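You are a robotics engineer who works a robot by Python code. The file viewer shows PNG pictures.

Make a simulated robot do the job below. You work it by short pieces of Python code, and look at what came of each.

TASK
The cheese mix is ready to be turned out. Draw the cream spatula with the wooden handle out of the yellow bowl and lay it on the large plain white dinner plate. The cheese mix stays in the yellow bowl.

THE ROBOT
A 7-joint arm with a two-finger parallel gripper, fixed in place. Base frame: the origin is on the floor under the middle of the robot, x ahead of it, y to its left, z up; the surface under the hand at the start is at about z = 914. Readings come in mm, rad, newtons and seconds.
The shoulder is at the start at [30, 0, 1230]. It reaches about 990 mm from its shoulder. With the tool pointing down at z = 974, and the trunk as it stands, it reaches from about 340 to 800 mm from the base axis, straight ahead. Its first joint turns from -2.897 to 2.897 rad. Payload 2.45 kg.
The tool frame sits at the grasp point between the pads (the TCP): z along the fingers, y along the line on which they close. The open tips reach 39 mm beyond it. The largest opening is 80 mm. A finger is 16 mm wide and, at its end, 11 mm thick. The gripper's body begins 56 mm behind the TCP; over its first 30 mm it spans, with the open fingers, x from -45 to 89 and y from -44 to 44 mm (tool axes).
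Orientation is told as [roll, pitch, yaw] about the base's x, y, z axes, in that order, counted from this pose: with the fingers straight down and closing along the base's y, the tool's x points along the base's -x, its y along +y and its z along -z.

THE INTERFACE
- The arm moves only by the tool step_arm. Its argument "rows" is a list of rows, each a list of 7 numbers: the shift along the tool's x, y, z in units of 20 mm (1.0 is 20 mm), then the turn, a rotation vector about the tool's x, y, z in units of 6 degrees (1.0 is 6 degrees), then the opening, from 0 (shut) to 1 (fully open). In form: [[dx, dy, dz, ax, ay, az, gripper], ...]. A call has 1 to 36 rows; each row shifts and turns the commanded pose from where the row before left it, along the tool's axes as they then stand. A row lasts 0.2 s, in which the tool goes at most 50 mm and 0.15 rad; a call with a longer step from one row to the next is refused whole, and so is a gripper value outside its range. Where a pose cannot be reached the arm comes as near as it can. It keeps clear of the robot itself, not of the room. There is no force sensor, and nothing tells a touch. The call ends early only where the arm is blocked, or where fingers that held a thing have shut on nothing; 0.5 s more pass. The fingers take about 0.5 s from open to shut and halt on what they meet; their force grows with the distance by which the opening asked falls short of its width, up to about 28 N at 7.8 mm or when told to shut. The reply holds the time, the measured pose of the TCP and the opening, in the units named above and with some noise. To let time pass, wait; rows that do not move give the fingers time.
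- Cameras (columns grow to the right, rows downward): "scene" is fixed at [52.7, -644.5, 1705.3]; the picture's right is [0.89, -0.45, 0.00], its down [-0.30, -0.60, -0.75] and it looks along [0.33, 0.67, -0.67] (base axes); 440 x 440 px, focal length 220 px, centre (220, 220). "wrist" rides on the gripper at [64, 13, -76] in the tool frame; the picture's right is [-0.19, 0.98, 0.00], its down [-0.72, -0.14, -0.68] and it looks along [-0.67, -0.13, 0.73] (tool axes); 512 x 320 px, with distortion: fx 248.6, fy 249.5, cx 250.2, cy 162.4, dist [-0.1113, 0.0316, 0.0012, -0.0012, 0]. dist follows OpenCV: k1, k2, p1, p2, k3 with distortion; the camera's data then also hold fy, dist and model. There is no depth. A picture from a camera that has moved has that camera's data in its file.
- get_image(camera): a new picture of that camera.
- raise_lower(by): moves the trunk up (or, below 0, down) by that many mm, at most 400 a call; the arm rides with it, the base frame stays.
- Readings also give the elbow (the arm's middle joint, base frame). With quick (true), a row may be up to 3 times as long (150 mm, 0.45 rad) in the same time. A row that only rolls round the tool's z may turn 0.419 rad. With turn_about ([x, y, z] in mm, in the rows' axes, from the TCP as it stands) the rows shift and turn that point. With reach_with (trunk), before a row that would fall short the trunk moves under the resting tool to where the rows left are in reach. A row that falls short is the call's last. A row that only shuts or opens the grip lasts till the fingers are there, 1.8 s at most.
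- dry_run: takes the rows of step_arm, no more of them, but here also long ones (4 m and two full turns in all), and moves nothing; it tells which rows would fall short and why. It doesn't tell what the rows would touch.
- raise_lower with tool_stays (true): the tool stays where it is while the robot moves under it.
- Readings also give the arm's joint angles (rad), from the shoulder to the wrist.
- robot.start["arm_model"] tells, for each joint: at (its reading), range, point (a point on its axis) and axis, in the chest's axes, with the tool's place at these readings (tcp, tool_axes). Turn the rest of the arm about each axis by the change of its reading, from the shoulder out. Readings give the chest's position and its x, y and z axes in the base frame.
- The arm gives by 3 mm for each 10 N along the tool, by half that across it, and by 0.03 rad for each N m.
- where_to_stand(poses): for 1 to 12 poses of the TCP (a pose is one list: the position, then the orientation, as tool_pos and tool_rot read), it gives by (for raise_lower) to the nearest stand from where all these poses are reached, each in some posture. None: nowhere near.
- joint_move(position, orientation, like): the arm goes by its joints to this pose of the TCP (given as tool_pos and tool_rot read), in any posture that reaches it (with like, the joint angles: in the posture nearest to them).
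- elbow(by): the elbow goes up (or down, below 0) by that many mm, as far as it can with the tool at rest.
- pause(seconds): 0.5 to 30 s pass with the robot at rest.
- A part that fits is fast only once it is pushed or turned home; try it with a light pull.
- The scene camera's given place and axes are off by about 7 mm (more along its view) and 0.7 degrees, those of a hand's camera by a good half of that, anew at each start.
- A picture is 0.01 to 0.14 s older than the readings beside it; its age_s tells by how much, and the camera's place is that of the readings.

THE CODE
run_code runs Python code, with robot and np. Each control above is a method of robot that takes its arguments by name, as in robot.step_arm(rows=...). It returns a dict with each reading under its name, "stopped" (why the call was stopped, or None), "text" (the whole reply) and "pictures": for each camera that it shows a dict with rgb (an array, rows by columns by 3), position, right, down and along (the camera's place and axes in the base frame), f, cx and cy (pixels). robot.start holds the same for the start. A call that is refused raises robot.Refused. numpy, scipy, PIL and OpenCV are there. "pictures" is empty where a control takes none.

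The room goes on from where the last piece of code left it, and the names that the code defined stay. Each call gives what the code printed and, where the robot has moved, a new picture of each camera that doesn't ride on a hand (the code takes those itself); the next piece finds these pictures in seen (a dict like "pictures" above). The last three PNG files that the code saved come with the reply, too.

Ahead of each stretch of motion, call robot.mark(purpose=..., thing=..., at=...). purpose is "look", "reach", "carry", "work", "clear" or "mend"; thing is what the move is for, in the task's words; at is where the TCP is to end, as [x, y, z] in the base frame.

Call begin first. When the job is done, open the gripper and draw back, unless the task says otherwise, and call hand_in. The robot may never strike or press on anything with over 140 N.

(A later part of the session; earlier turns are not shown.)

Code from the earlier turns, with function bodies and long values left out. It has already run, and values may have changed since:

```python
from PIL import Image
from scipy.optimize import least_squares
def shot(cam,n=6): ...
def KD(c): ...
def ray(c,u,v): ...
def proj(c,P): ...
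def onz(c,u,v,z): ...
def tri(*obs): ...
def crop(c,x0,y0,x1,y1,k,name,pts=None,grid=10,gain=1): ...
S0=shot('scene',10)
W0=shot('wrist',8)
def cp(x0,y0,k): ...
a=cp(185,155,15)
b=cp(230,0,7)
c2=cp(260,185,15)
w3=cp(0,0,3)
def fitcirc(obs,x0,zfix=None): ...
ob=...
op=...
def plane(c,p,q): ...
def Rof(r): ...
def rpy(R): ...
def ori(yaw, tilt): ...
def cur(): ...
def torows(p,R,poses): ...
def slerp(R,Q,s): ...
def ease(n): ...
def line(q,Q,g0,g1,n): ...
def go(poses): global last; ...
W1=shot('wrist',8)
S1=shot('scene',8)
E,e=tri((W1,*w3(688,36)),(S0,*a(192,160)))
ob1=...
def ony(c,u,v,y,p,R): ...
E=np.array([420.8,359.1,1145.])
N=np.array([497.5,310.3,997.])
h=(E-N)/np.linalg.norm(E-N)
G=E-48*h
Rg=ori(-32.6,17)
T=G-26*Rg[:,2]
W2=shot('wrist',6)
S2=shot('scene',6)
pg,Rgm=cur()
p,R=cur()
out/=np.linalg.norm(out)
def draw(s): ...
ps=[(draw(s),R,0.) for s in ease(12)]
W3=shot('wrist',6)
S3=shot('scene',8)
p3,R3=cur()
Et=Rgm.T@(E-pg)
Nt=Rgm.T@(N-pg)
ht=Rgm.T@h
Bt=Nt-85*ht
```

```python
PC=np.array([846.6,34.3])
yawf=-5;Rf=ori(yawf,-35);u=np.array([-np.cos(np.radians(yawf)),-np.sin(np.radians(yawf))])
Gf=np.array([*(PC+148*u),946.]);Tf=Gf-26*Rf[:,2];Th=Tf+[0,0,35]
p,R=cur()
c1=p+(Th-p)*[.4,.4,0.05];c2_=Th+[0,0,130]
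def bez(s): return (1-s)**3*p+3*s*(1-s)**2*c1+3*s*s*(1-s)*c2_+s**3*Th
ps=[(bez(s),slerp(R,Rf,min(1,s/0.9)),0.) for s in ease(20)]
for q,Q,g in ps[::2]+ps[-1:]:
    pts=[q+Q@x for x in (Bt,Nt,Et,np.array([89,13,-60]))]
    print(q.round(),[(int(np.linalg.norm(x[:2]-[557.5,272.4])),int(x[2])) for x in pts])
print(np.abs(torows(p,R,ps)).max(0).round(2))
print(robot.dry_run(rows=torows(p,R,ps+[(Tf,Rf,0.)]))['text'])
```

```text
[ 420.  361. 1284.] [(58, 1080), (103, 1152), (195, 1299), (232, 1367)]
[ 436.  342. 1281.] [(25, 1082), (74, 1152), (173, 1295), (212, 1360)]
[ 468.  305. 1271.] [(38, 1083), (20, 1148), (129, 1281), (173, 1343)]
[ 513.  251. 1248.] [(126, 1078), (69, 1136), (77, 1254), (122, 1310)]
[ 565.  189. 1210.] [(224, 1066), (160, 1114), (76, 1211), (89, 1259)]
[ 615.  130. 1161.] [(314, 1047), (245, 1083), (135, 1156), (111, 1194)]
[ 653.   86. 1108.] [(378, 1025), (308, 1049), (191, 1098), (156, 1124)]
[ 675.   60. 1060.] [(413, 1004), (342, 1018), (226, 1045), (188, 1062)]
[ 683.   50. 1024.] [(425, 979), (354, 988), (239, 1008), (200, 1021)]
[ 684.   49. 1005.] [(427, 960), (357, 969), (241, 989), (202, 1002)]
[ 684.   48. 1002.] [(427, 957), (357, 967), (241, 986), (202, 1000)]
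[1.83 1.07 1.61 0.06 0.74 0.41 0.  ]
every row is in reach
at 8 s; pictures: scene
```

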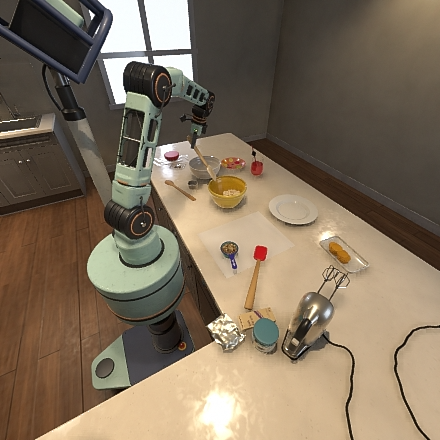

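```python
c1[2]=p[2]+5
ps=[(bez(s),slerp(R,Rf,min(1,s/0.9)),0.) for s in ease(20)]
robot.mark(purpose='carry',thing='cream spatula with the wooden handle',at=[float(v) for v in Tf])
go(ps)
W4=shot('wrist',6);S4=shot('scene',8);p4,R4=cur()
circ=lambda c,r,z,n=36:[[c[0]+r*np.cos(t),c[1]+r*np.sin(t),z] for t in np.linspace(0,2*np.pi,n,endpoint=False)]
crop(W4,0,0,512,320,3,'w.png',grid=20,gain=1.2,pts=circ(PC,133.4,939))
crop(S4,230,160,330,235,11,'s.png',pts=[p4+R4@x for x in (Et,Nt,Bt)])
```

```text
time_s: 12.5
tool_pos: [682.6, 49.6, 1001.0]
tool_rot: [0.004, -0.607, -0.086]
finger_gap: 31.5
joint angles: [-0.295, 0.838, -0.246, 1.817, -0.353, -0.096, 0.632]
elbow: [346.6, 87.0, 1472.4]
joints allow a turn about the tool's z of: [5.061, -5.411]
trunk travel left (down, up): [-258.0, 282.0]
chest position: [0.4, 0.7, 1230.6]
chest axes: [[1.0, 0.0001, -0.0004], [-0.0001, 1.0, 0.0], [0.0004, 0.0, 1.0]]
at 12 s; pictures: scene, w.png, s.png
```

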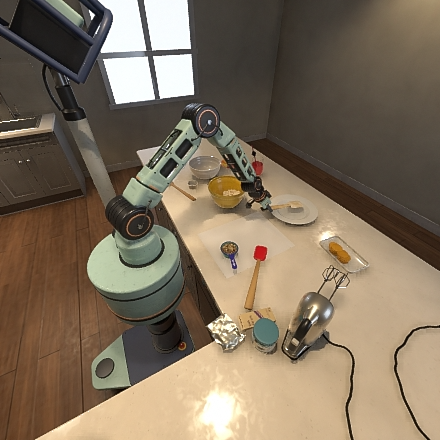

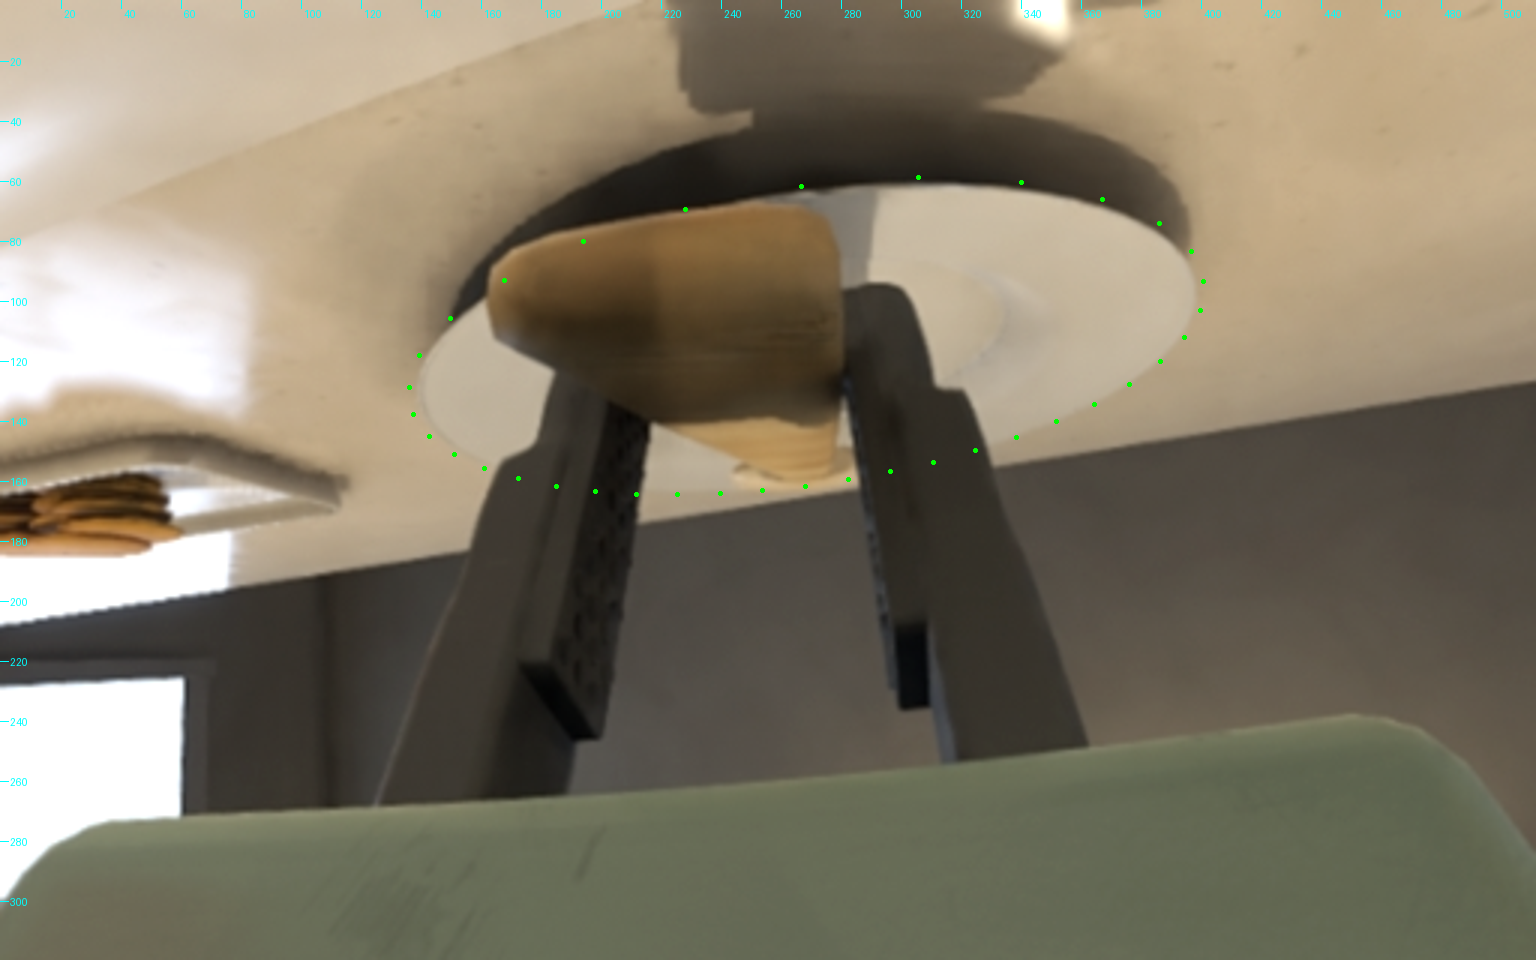

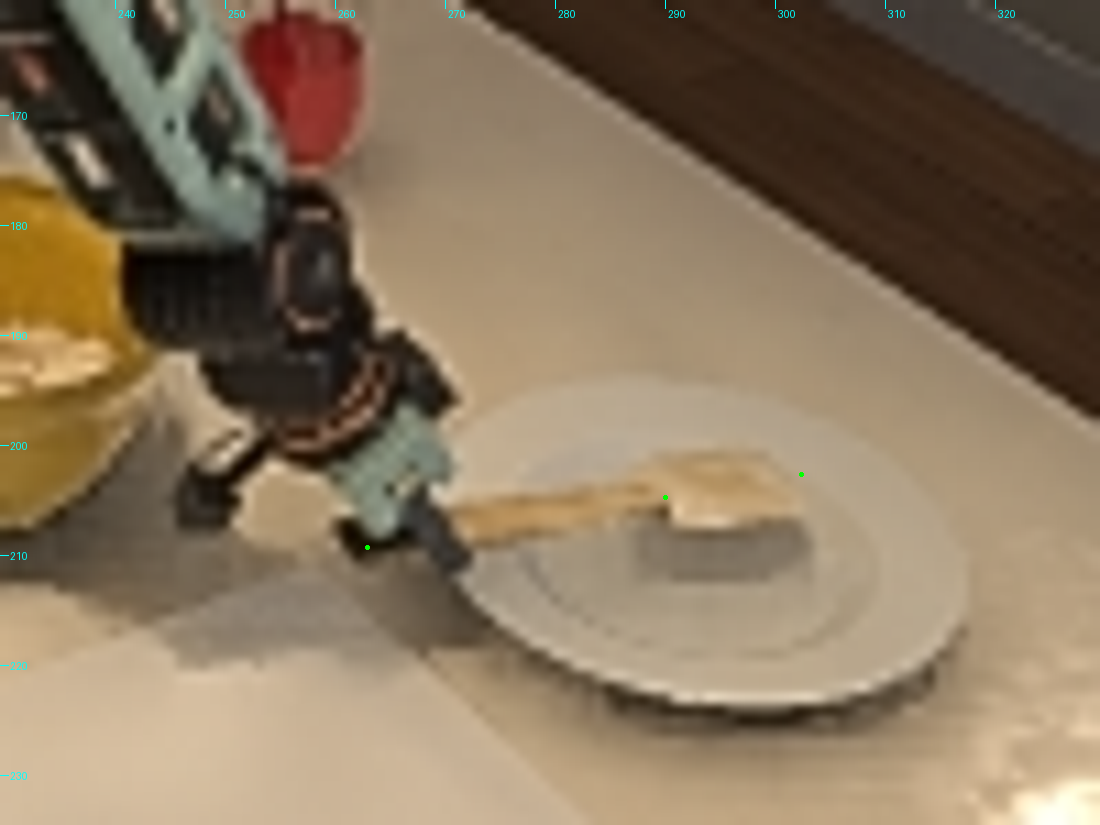

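```python
def fitc(obs,x0):
    def res(p):
        out=[]
        for c,u,v in obs:
            q=proj(c,np.array(circ(p,p[3],p[2],3000)));out.append(np.linalg.norm(q-[u,v],axis=1).min())
        return out
    r=least_squares(res,x0,diff_step=1e-4);return r.x.round(1),np.round(r.fun,1)
o4=[(W4,*w3(*q)) for q in [(418,385),(450,322),(850,188),(950,183),(1100,203),(1170,240),(1196,295),(1130,380),(1020,435),(680,491),(460,450)]]
print(fitc(op[8:]+o4,[846,34,939,132]))
ow=[(W0,*w3(*q)) for q in [(557,532),(640,474),(734,545),(650,597)]]+[(W4,*w3(*q)) for q in [(1004,315),(985,355),(945,382),(990,285)]]+[(S0,*c2(*q)) for q in [(287,350),(450,268),(697,430)]]
print(fitc(ow,[846,34,922,75]))
print('E,N,B',[(p4+R4@x).round(1) for x in (Et,Nt,Bt)])
for q in [(520,660),(582,738)]: print(ony(W4,*w3(*q),-16.8,p4,R4))
print(ony(W4,*w3(908,292),27,p4,R4), proj(W4,[p4+R4@[8,20,39],p4+R4@[8,20,45]])*3)
```

```text
(array([851.9,  33.6, 936.7, 134. ]), array([0.5, 0.7, 0.4, 0.2, 0.9, 0.2, 0.2, 0.2, 0.4, 1.1, 1. , 0.4, 0.3,
       0.1, 0.1, 0.1, 0.5, 0.6, 0.7]))
(array([848.6,  33. , 921.2,  76.8]), array([0.2, 0.8, 0.5, 0.7, 0.3, 0.2, 0. , 0.6, 0.1, 0.6, 0.7]))
E,N,B [array([650.5,  51. , 985.7]), array([822.4,  36.6, 965.6]), array([906.5,  29.6, 955.8])]
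[ 18.  -16.8 -40.9]
[  4.  -16.8 -40.2]
[-7.3 27.  50.8] [[868.98735448 249.4877505 ]
 [864.6535321  234.0106686 ]]
at 12 s; pictures: none, as the robot has not moved
```

```python
p,R=cur();Tf=p+[6,-1.5,-35.5]
robot.mark(purpose='carry',thing='cream spatula with the wooden handle',at=[float(v) for v in Tf])
go(line(Tf,R,0,0,7))
W5=shot('wrist',6);S5=shot('scene',8);p5,R5=cur()
crop(W5,0,0,512,320,3,'w.png',grid=20,gain=1.3,pts=circ([850,33.6],133,938))
crop(S5,230,160,330,235,11,'s.png')
```

```text
time_s: 14.6
tool_pos: [689.8, 47.8, 966.4]
tool_rot: [0.004, -0.609, -0.088]
finger_gap: 0.0
joint angles: [-0.3, 0.922, -0.26, 1.778, -0.332, -0.141, 0.634]
elbow: [365.5, 93.9, 1441.3]
joints allow a turn about the tool's z of: [5.061, -5.411]
trunk travel left (down, up): [-258.0, 282.0]
chest position: [0.3, 0.7, 1230.6]
chest axes: [[1.0, 0.0001, -0.0004], [-0.0001, 1.0, -0.0001], [0.0004, 0.0001, 1.0]]
stopped in row 7: the held thing left the tool; the commanded pose is now the measured one
at 18 s; pictures: scene, w.png, s.png
```

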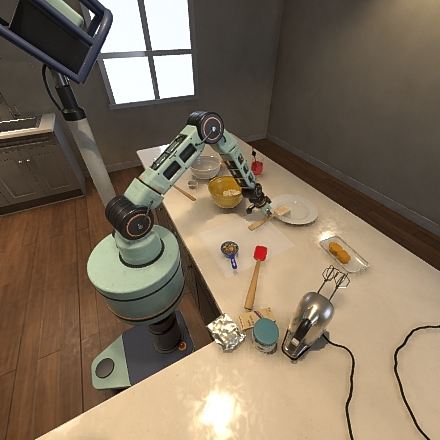

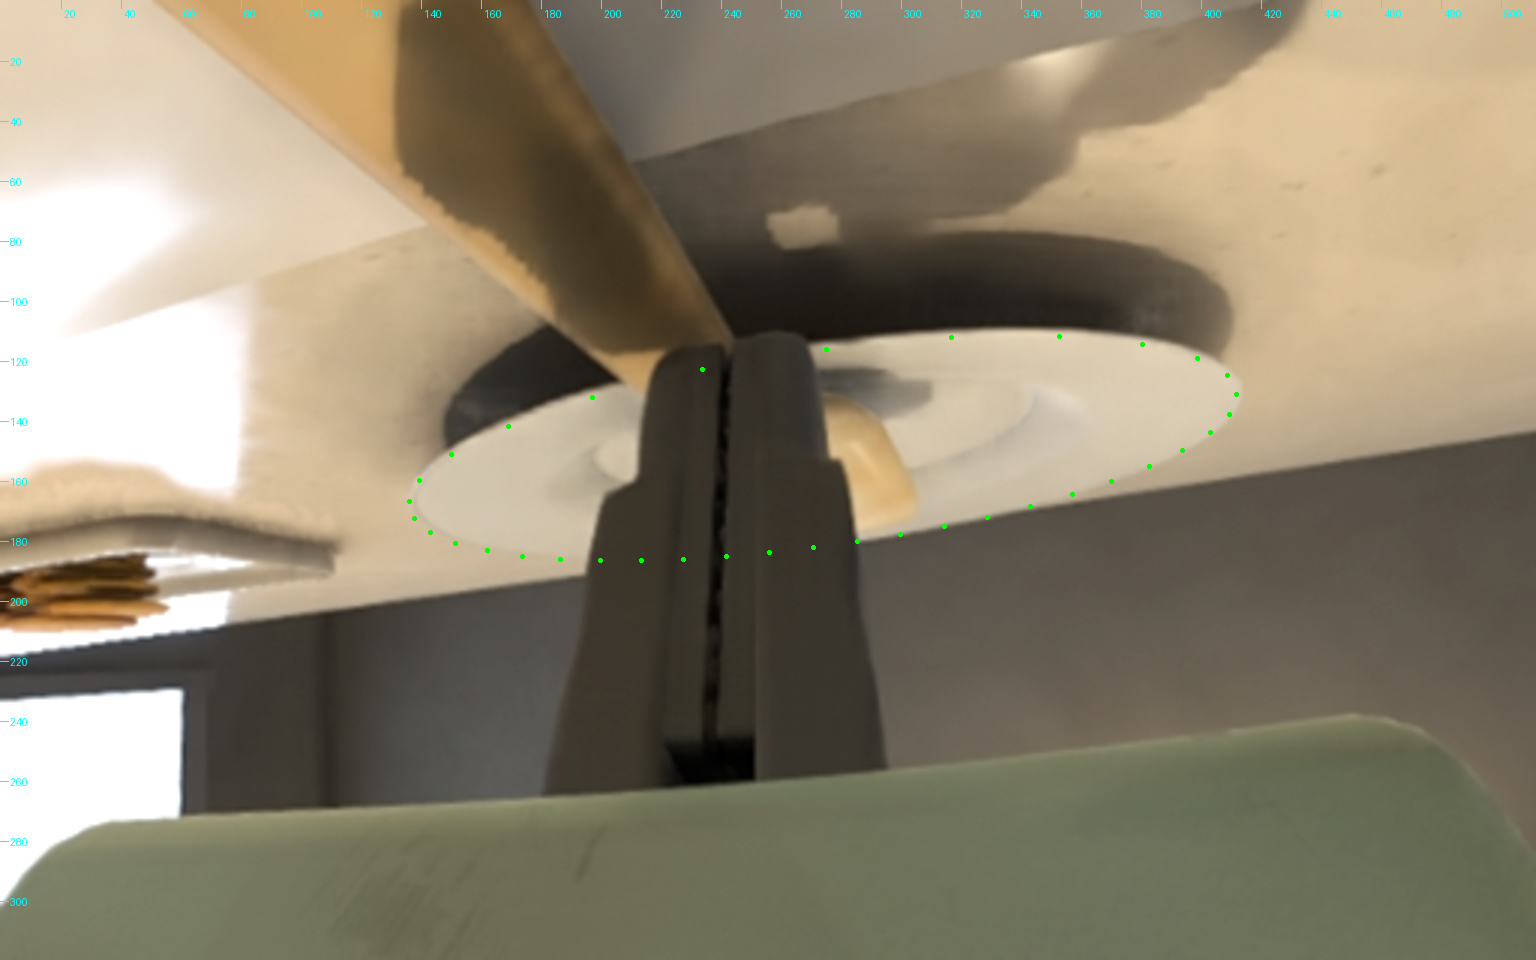

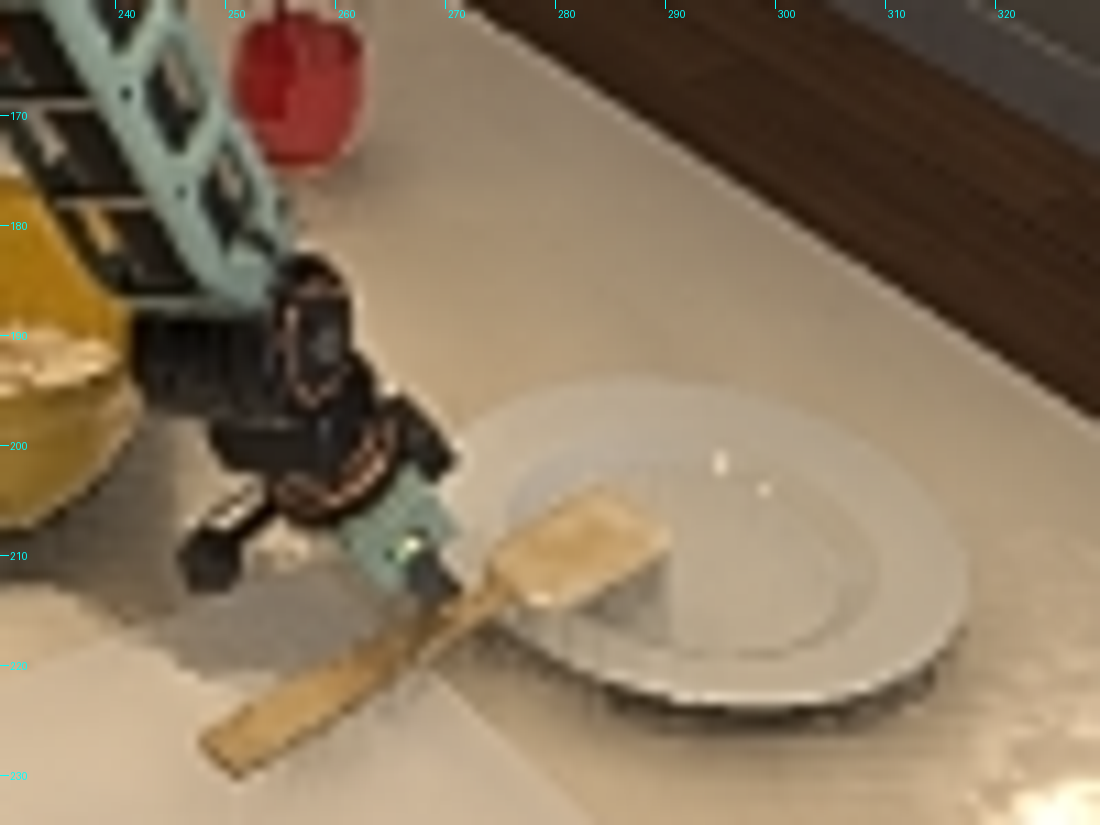

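```python
s5=cp(230,160,11)
print('end corners',[onz(S5,*s5(*q),921).round(1) for q in [(198,740),(238,780)]])
print('neck',[onz(S5,*s5(497,588),z).round(1) for z in (940,946,952)])
print('tip',[onz(S5,*s5(636,508),z).round(1) for z in (950,958,966)])
for q in [(155,0),(640,388),(528,0),(735,338)]: print(q,[onz(W5,*w3(*q),z).round(1) for z in (925,930,940,945)])
print(fitc([(W5,*w3(*q)) for q in [(411,500),(450,452),(620,381),(820,342),(1030,327),(1190,348),(1243,390),(1180,452),(1030,507),(870,540),(560,556)]]+o4+op[8:],[846,34,939,132]))
# fingertip, assuming its front face is at x=+8
def onx(c,u,v,x,p,R):
    o,d=ray(c,u,v);o=R.T@(o-p);d=R.T@d;return (o+d*(x-o[0])/d[0]).round(1)
p1=np.array([471.3,330.7,1202.2]);R1=Rof([-0.002,0.293,-0.563])
print('open',[onx(W1,*w3(*q),8,p1,R1) for q in [(984,222),(1020,212),(500,308),(1118,462),(375,570),(1095,290)]])
print('31.5',[onx(W4,*w3(*q),8,p4,R4) for q in [(845,290),(880,283),(895,622),(550,660),(935,388)]])
print('shut',[onx(W5,*w3(*q),8,p5,R5) for q in [(735,340),(775,331),(715,738),(828,458)]])
print(np.abs(shot('scene',4)['rgb'].astype(int)-S5['rgb'])[200:235,240:300].mean())
```

```text
end corners [array([550.1,  30. , 921. ]), array([552.3,  -1.1, 921. ])]
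neck [array([727. ,  40.2, 940. ]), array([721.7,  34.8, 946. ]), array([716.4,  29.4, 952. ])]
tip [array([819.4,  50.7, 950. ]), array([811.3,  43.3, 958. ]), array([803.1,  36. , 966. ])]
(155, 0) [array([631.6,   7.7, 925. ]), array([628.6,  12.3, 930. ]), array([622.7,  21.6, 940. ]), array([619.7,  26.2, 945. ])]
(640, 388) [array([750.9,   8.4, 925. ]), array([738.8,  13. , 930. ]), array([714.6,  22.1, 940. ]), array([702.4,  26.7, 945. ])]
(528, 0) [array([645.4,  39.5, 925. ]), array([641.4,  41.7, 930. ]), array([633.3,  46.1, 940. ]), array([629.3,  48.3, 945. ])]
(735, 338) [array([734.7,  36.6, 925. ]), array([723.8,  39. , 930. ]), array([702. ,  43.8, 940. ]), array([691.2,  46.3, 945. ])]
(array([852.7,  33.9, 936.3, 134.6]), array([0.4, 0.2, 0.8, 0.5, 0.7, 0.2, 1.4, 0.7, 0.8, 0.7, 0.2, 0.3, 1.1,
       1.3, 0.8, 0.2, 0.8, 0.7, 0.1, 0.4, 0.6, 0.6, 0.5, 0.7, 0. , 0.4,
       0.9, 0.4, 0.1, 0.1]))
open [array([ 8. , 42.7, 42.5]), array([ 8. , 49.2, 44.1]), array([  8. , -43.8,  43.2]), array([  8. ,  42.4, -18.9]), array([  8. , -43.3, -19.6]), array([ 8. , 51.9, 15.7])]
31.5 [array([ 8. , 14.7, 27.5]), array([ 8. , 20.1, 27.9]), array([  8. ,  13.6, -34.1]), array([  8. , -19.7, -33.8]), array([ 8. , 23.2, -0.4])]
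shut [array([ 8. , -2.2, 22.9]), array([ 8. ,  4. , 23.5]), array([  8. ,  -2.9, -42.8]), array([ 8. ,  9.8, -7.5])]
0.47619047619047616
at 19 s; pictures: none, as the robot has not moved
```

```python
G2=np.array([680,31,938.5]);Rp=ori(5,-24);Tp=G2-13*Rp[:,2];Hv=Tp-38*Rp[:,2]
Rq=ori(2,-9.5);Tq=np.array([787,32,934.5])-13*Rq[:,2]
p,R=cur()
ps=[]
for i,s in enumerate(ease(7)):
    q=(1-s)**2*p+2*s*(1-s)*(p+[-6,0,20])+s*s*Hv
    ps.append((q,slerp(R,Rp,s),[0,0,0,.3,.55,.55,.55][i]))
d=robot.dry_run(rows=torows(p,R,ps+[(Tp,Rp,.55),(Tq+[-50,0,25],Rq,0),(Tq,Rq,0)]))['text'];print(d)
if 'every row' in d:
    robot.mark(purpose='mend',thing='cream spatula with the wooden handle',at=[float(v) for v in Tp])
    go(ps)
    W6=shot('wrist',6);S6=shot('scene',8);p6,R6=cur()
    crop(W6,0,0,512,320,3,'w.png',grid=20,gain=1.3,pts=[G2,[722,35,945],[808,42,957]]+circ([852.7,33.9],134.6,936.3))
    crop(S6,230,160,330,235,11,'s.png')
```

```text
every row is in reach
time_s: 20.5
tool_pos: [658.0, 28.6, 985.1]
tool_rot: [0.004, -0.424, 0.085]
finger_gap: 43.4
joint angles: [0.056, 0.829, 0.126, 1.796, -0.536, 0.113, 0.443]
elbow: [355.4, -12.1, 1474.0]
joints allow a turn about the tool's z of: [4.189, -4.014]
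trunk travel left (down, up): [-258.0, 282.0]
chest position: [0.2, 1.0, 1230.6]
chest axes: [[1.0, 0.0001, -0.0003], [-0.0001, 1.0, -0.0003], [0.0003, 0.0003, 1.0]]
at 21 s; pictures: scene, w.png, s.png
```

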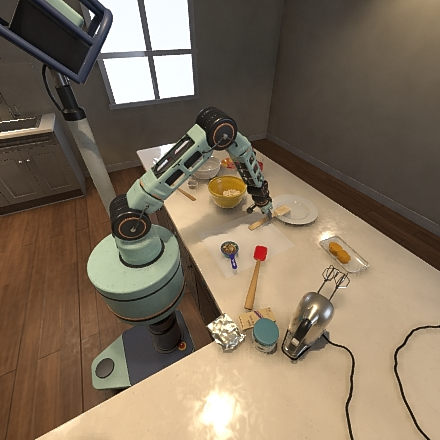

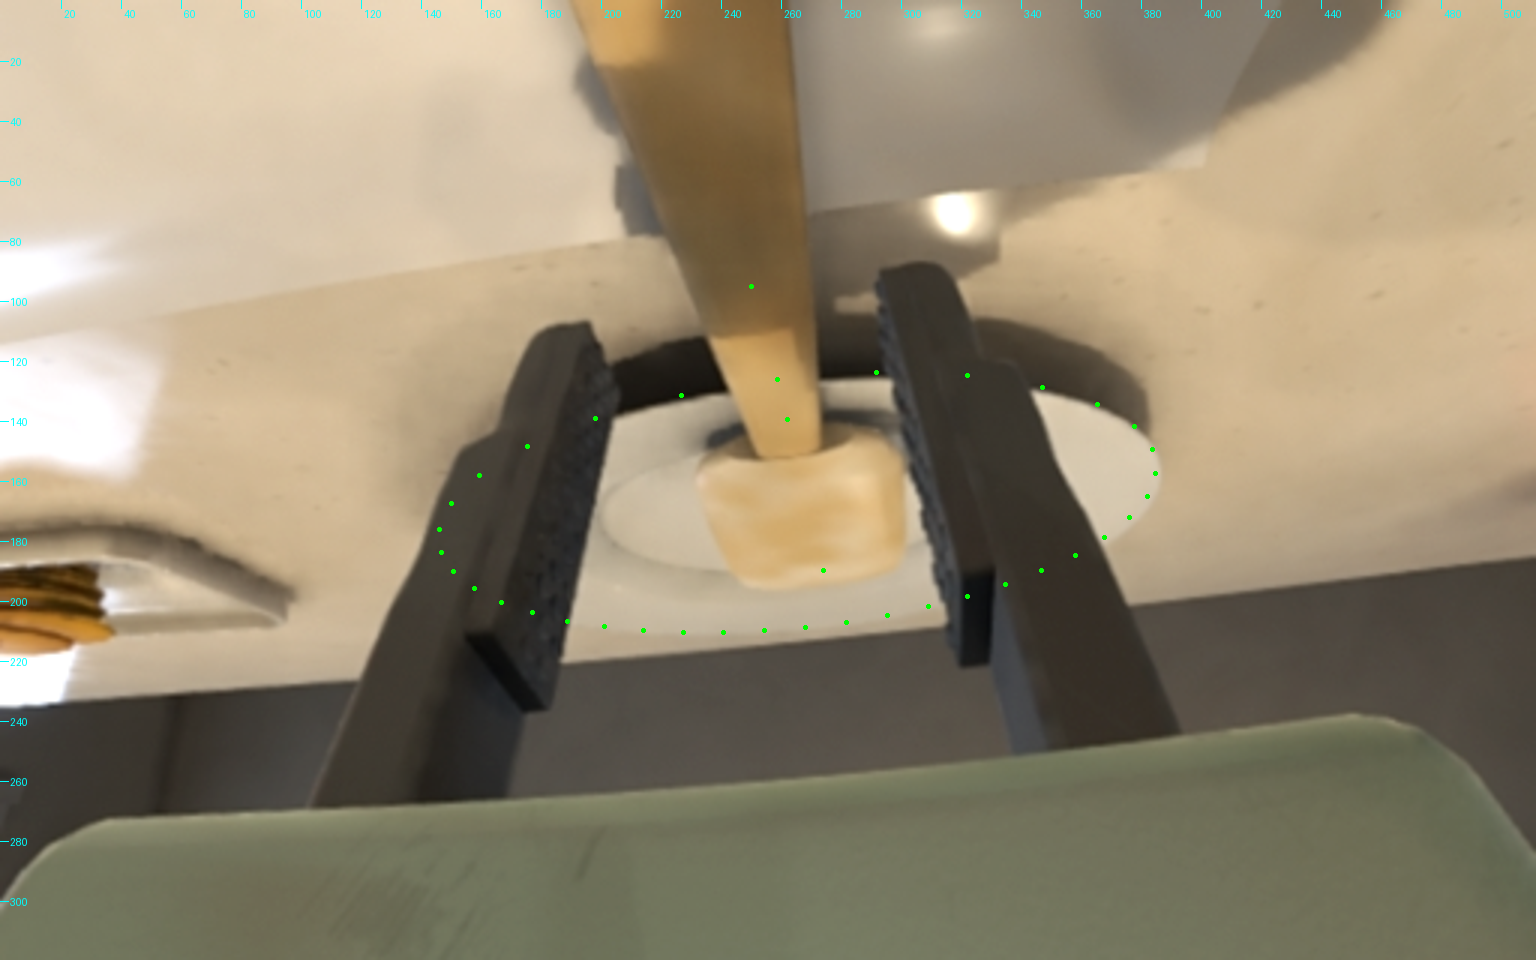

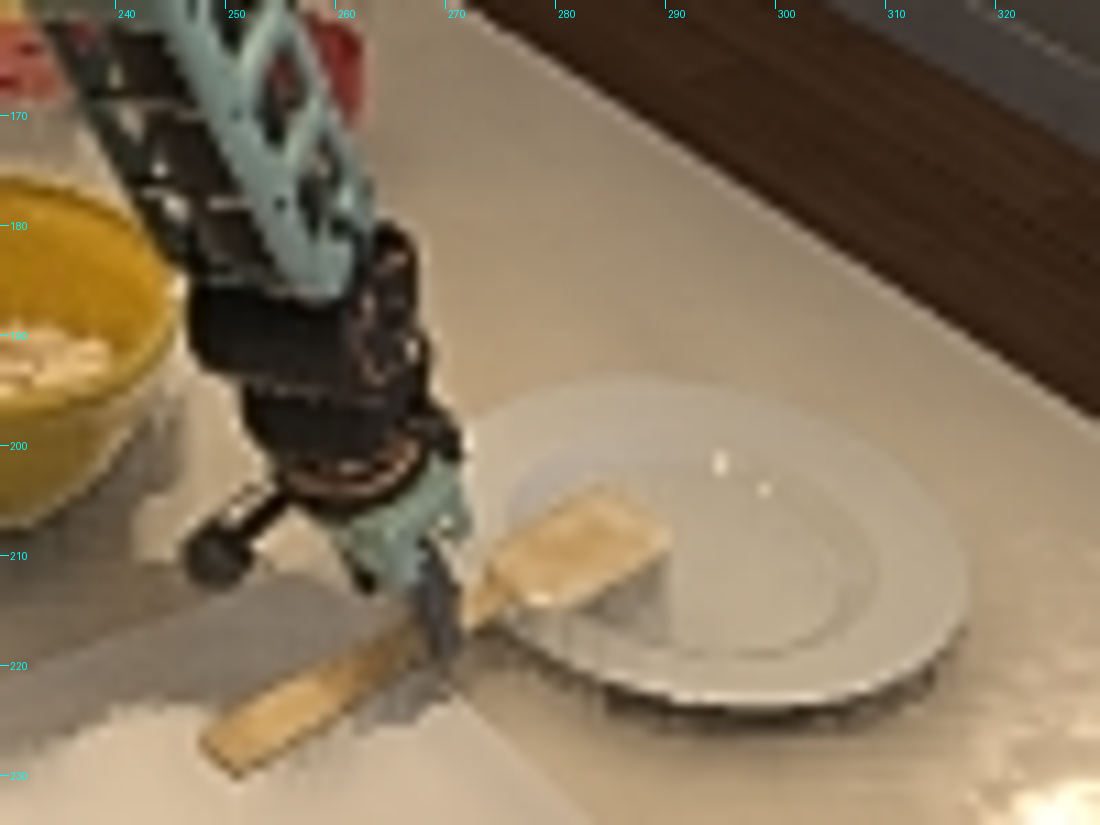

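```python
def edge(A,B,xs):
    (o1,n1),(o2,n2)=A,B
    return [np.linalg.solve(np.array([n1,n2,[1,0,0]]),[o1@n1,o2@n2,x]).round(1) for x in xs]
print('L',edge(plane(W5,w3(528,0),w3(735,338)),plane(W6,w3(792,60),w3(818,370)),[640,680,710]))
print('R',edge(plane(W5,w3(155,0),w3(640,388)),plane(W6,w3(592,62),w3(727,380)),[640,680,710]))
print('neck',tri((W6,*w3(792,448)),(S6,*s5(497,585))))
print('tip',tri((W6,*w3(820,586)),(S6,*s5(636,508))),tri((W6,*w3(900,566)),(W5,*w3(912,517))))
print('paper corner',onz(W6,*w3(1203,166),914.5),tri((W6,*w3(1203,166)),(W0,*w3(703,353))))
print([onx(W6,*w3(*q),8,p6,R6) for q in [(880,268),(920,261),(590,321)]])
```

```text
L [array([640. ,  41.4, 929.2]), array([680. ,  42.4, 934.7]), array([710. ,  43.1, 938.8])]
R [array([640. ,  13.7, 931.4]), array([680. ,  19. , 936.8]), array([710. ,  22.9, 940.9])]
neck (array([720.6,  34.4, 951.2]), [2.0, 2.0])
tip (array([807.4,  40. , 962. ]), [0.3, 0.3]) (array([807. ,  66.5, 957.7]), [1.1, 1.1])
paper corner [686.07629492 128.96702413 914.5       ] (array([678.4, 124. , 920.3]), [1.2, 1.2])
[array([ 8. , 22.8, 32.9]), array([ 8. , 29.2, 33. ]), array([  8. , -25.1,  32.3])]
at 21 s; pictures: none, as the robot has not moved
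```

```python
G2=np.array([681,30.8,937.5]);Tp=G2-13*Rp[:,2]
robot.mark(purpose='mend',thing='cream spatula with the wooden handle',at=[float(v) for v in Tp])
go(line(Tp,Rp,.55,.55,6)+[(Tp,Rp,0.)])
W7=shot('wrist',6);S7=shot('scene',8);p7,R7=cur()
crop(W7,0,0,512,320,3,'w.png',grid=20,gain=1.5,pts=[G2,[721,34.4,951],[807,40,962]]+circ([852.7,33.9],134.6,936.3))
crop(S7,230,160,330,235,11,'s.png')
```

```text
time_s: 23.5
tool_pos: [674.7, 30.0, 948.8]
tool_rot: [-0.005, -0.413, 0.087]
finger_gap: 24.4
joint angles: [0.033, 0.923, 0.101, 1.714, -0.532, 0.108, 0.442]
elbow: [374.9, -8.1, 1444.3]
joints allow a turn about the tool's z of: [4.189, -4.189]
trunk travel left (down, up): [-258.0, 282.0]
chest position: [0.2, 0.6, 1230.6]
chest axes: [[1.0, 0.0001, -0.0003], [-0.0001, 1.0, 0.0], [0.0003, 0.0, 1.0]]
at 24 s; pictures: scene, w.png, s.png
```

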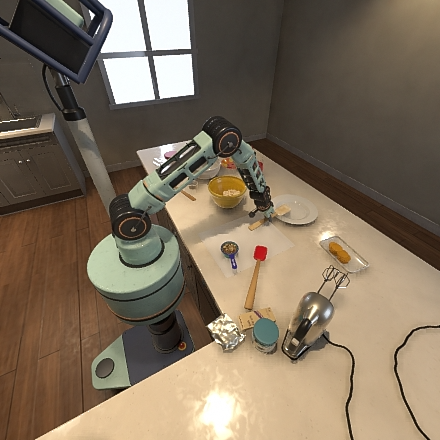

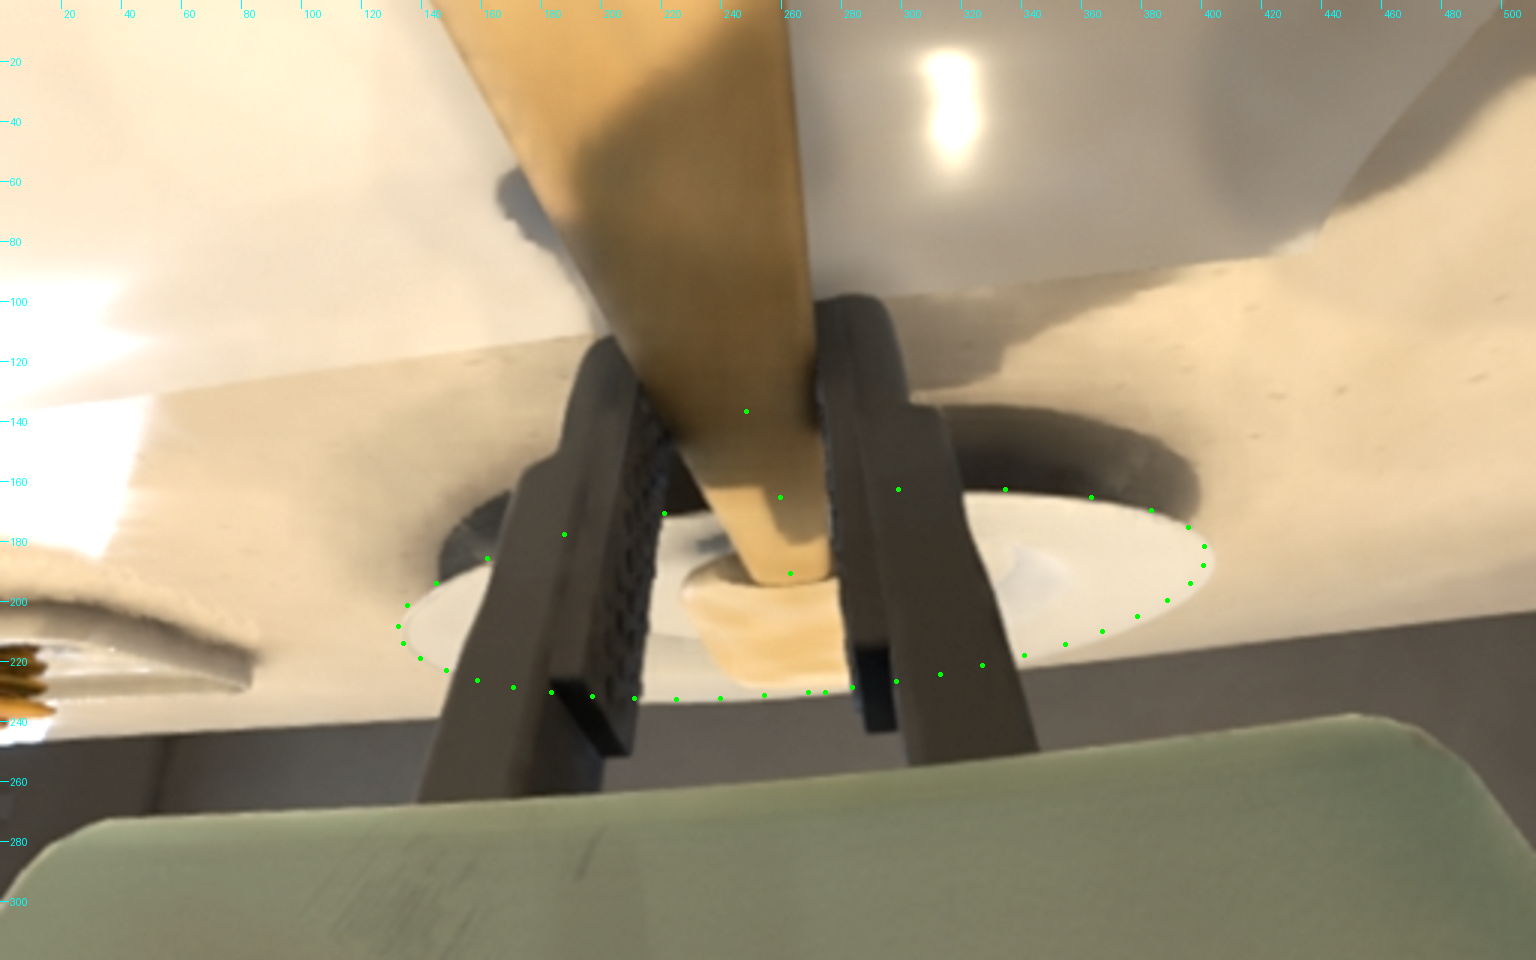

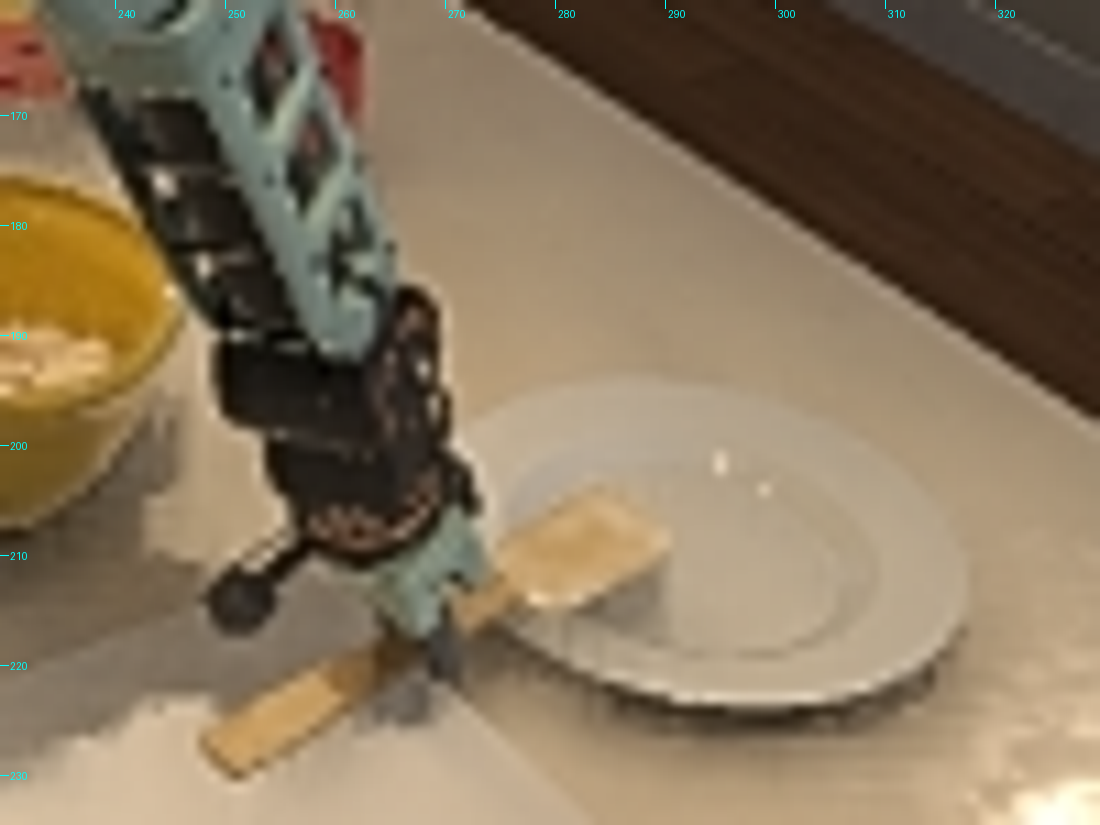

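```python
print('neck',tri((W6,*w3(792,458)),(W7,*w3(795,585))),'tip',tri((W6,*w3(745,587)),(W7,*w3(745,686))))
p,R=cur()
M={k:R.T@(np.array(v)-p) for k,v in dict(E=[552,17,919.5],G=[680,30.8,938],N=[726,34,945.5],B=[812,40,958]).items()}
Rq=ori(3,-23.7+13.6);Tq=np.array([784,31,936.7])-Rq@M['G']
c1=p+[0,0,42];c2_=Tq+[0,0,42]
ps=[((1-s)**3*p+3*s*(1-s)**2*c1+3*s*s*(1-s)*c2_+s**3*Tq,slerp(R,Rq,np.clip((s-.03)/.8,0,1)),0.) for s in ease(14)]
for q,Q,g in ps: print(q.round(),[(q+Q@x)[[0,2]].round().tolist() for x in (*M.values(),np.array([0,0,25]))])
d=robot.dry_run(rows=torows(p,R,ps))['text'];print(d)
if 'every row' in d:
    robot.mark(purpose='mend',thing='cream spatula with the wooden handle',at=[float(v) for v in Tq])
    go(ps)
    W8=shot('wrist',6);S8=shot('scene',8);p8,R8=cur()
    crop(W8,0,0,512,320,3,'w.png',grid=20,gain=1.2,pts=circ([852.7,33.9],134.6,936.3))
    crop(S8,230,160,330,235,11,'s.png')
```

```text
neck (array([732.5,  35. , 950. ]), [0.1, 0.1]) tip (array([824.3,  14.5, 955.2]), [0.5, 0.5])
[675.  30. 950.] [[552.0, 921.0], [680.0, 940.0], [726.0, 947.0], [812.0, 960.0], [685.0, 927.0]]
[675.  30. 955.] [[553.0, 926.0], [681.0, 944.0], [727.0, 951.0], [813.0, 963.0], [685.0, 932.0]]
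[678.  30. 961.] [[555.0, 935.0], [683.0, 950.0], [729.0, 957.0], [816.0, 967.0], [688.0, 938.0]]
[685.  30. 968.] [[561.0, 945.0], [689.0, 957.0], [736.0, 962.0], [822.0, 971.0], [694.0, 945.0]]
[695.  30. 974.] [[571.0, 954.0], [700.0, 963.0], [746.0, 967.0], [833.0, 973.0], [704.0, 951.0]]
[711.  30. 979.] [[585.0, 963.0], [715.0, 967.0], [761.0, 970.0], [848.0, 973.0], [718.0, 955.0]]
[728.  30. 980.] [[602.0, 968.0], [732.0, 969.0], [778.0, 970.0], [865.0, 970.0], [735.0, 956.0]]
[746.  30. 979.] [[619.0, 971.0], [749.0, 967.0], [796.0, 966.0], [883.0, 964.0], [751.0, 954.0]]
[761.  30. 974.] [[634.0, 970.0], [764.0, 962.0], [810.0, 960.0], [897.0, 955.0], [766.0, 950.0]]
[771.  30. 968.] [[645.0, 967.0], [774.0, 956.0], [821.0, 953.0], [907.0, 945.0], [776.0, 943.0]]
[778.  30. 961.] [[651.0, 961.0], [780.0, 949.0], [827.0, 945.0], [914.0, 937.0], [782.0, 936.0]]
[781.  30. 954.] [[654.0, 955.0], [783.0, 943.0], [830.0, 939.0], [916.0, 931.0], [785.0, 930.0]]
[781.  30. 950.] [[655.0, 950.0], [784.0, 938.0], [831.0, 935.0], [917.0, 927.0], [786.0, 925.0]]
[781.  30. 948.] [[655.0, 949.0], [784.0, 937.0], [831.0, 933.0], [917.0, 925.0], [786.0, 924.0]]
every row is in reach
time_s: 27.1
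tool_pos: [781.5, 30.5, 950.2]
tool_rot: [0.004, -0.183, 0.047]
finger_gap: 24.4
joint angles: [0.117, 1.215, 0.333, 1.023, -0.428, 0.78, 0.208]
elbow: [419.6, -32.1, 1336.7]
joints allow a turn about the tool's z of: [3.316, -3.491]
trunk travel left (down, up): [-258.0, 282.0]
chest position: [0.1, 0.6, 1230.7]
chest axes: [[1.0, 0.0001, -0.0002], [-0.0001, 1.0, 0.0], [0.0002, 0.0, 1.0]]
at 27 s; pictures: scene, w.png, s.png
```

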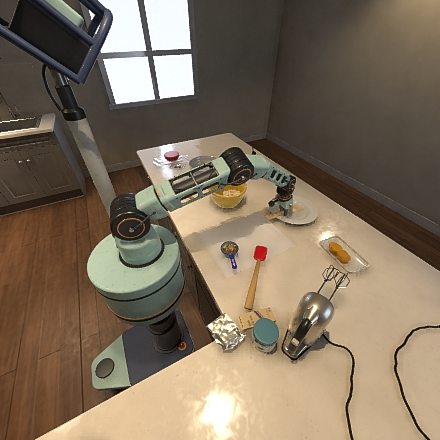

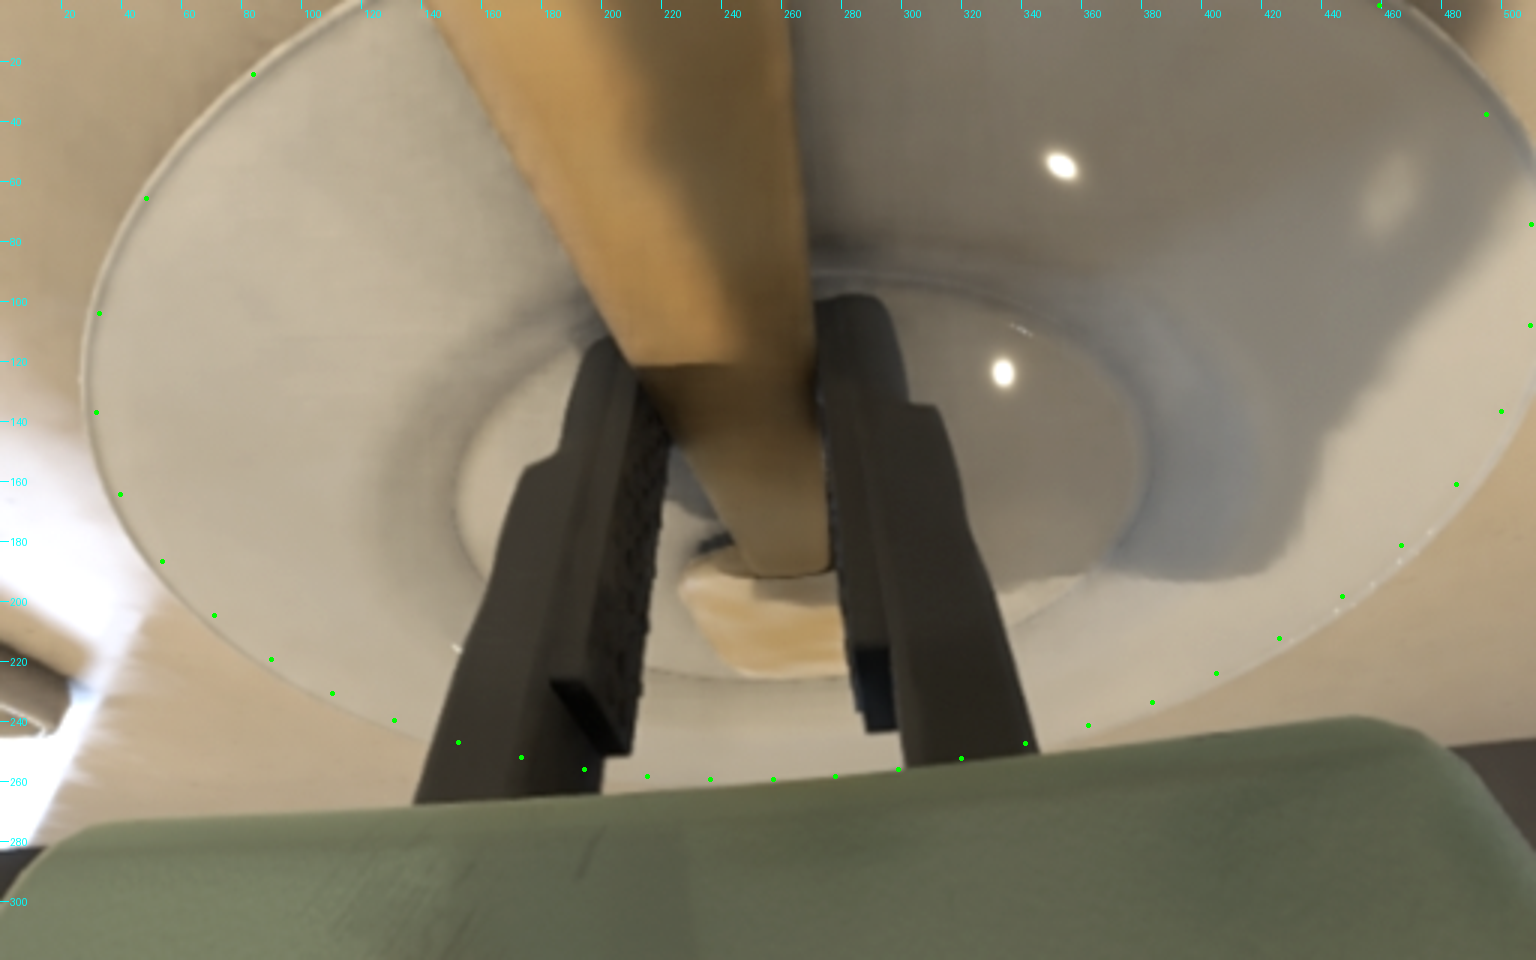

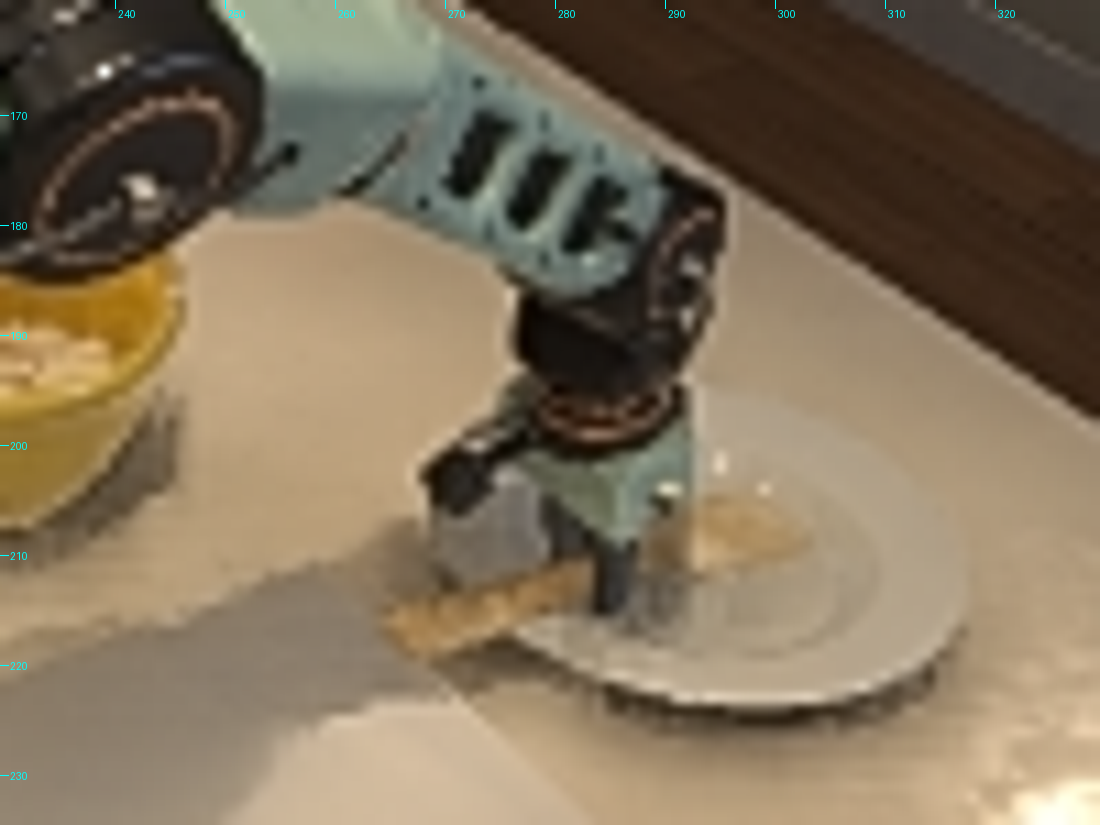

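```python
p,R=cur();End=p+[-75,0,165]
robot.mark(purpose='clear',thing='cream spatula with the wooden handle',at=[float(v) for v in End])
ps=[(p,R,.31),(p+[0,0,1.5],R,.38),(p+[0,0,3],R,.45),(p+[0,0,4.5],R,.45)]
q0=ps[-1][0];c1=q0+[-5,0,90]
for s in ease(10):
    ps.append(((1-s)**2*q0+2*s*(1-s)*c1+s*s*End,R,float(np.clip(.45+max(0,s-.1)*1.2,0,1))))
go(ps)
W9=shot('wrist',6);S9=shot('scene',8)
crop(W9,0,0,512,320,3,'w.png',grid=20,gain=1.2)
crop(S9,190,150,330,240,8,'s.png')
Image.fromarray(np.hstack([S0['rgb'][130:380,140:390],S9['rgb'][130:380,140:390]])).resize((1500,750),Image.LANCZOS).save('cmp.png')
```

```text
time_s: 30.4
tool_pos: [707.9, 31.2, 1113.4]
tool_rot: [0.004, -0.179, 0.053]
finger_gap: 79.8
joint angles: [0.204, 0.806, 0.403, 1.401, -0.389, 0.827, 0.246]
elbow: [345.8, -49.9, 1485.7]
joints allow a turn about the tool's z of: [3.665, -3.665]
trunk travel left (down, up): [-258.0, 282.0]
chest position: [-0.1, 0.4, 1231.2]
chest axes: [[1.0, 0.0001, -0.0003], [-0.0001, 1.0, -0.0001], [0.0003, 0.0001, 1.0]]
at 30 s; pictures: scene, w.png, s.png, cmp.png
```

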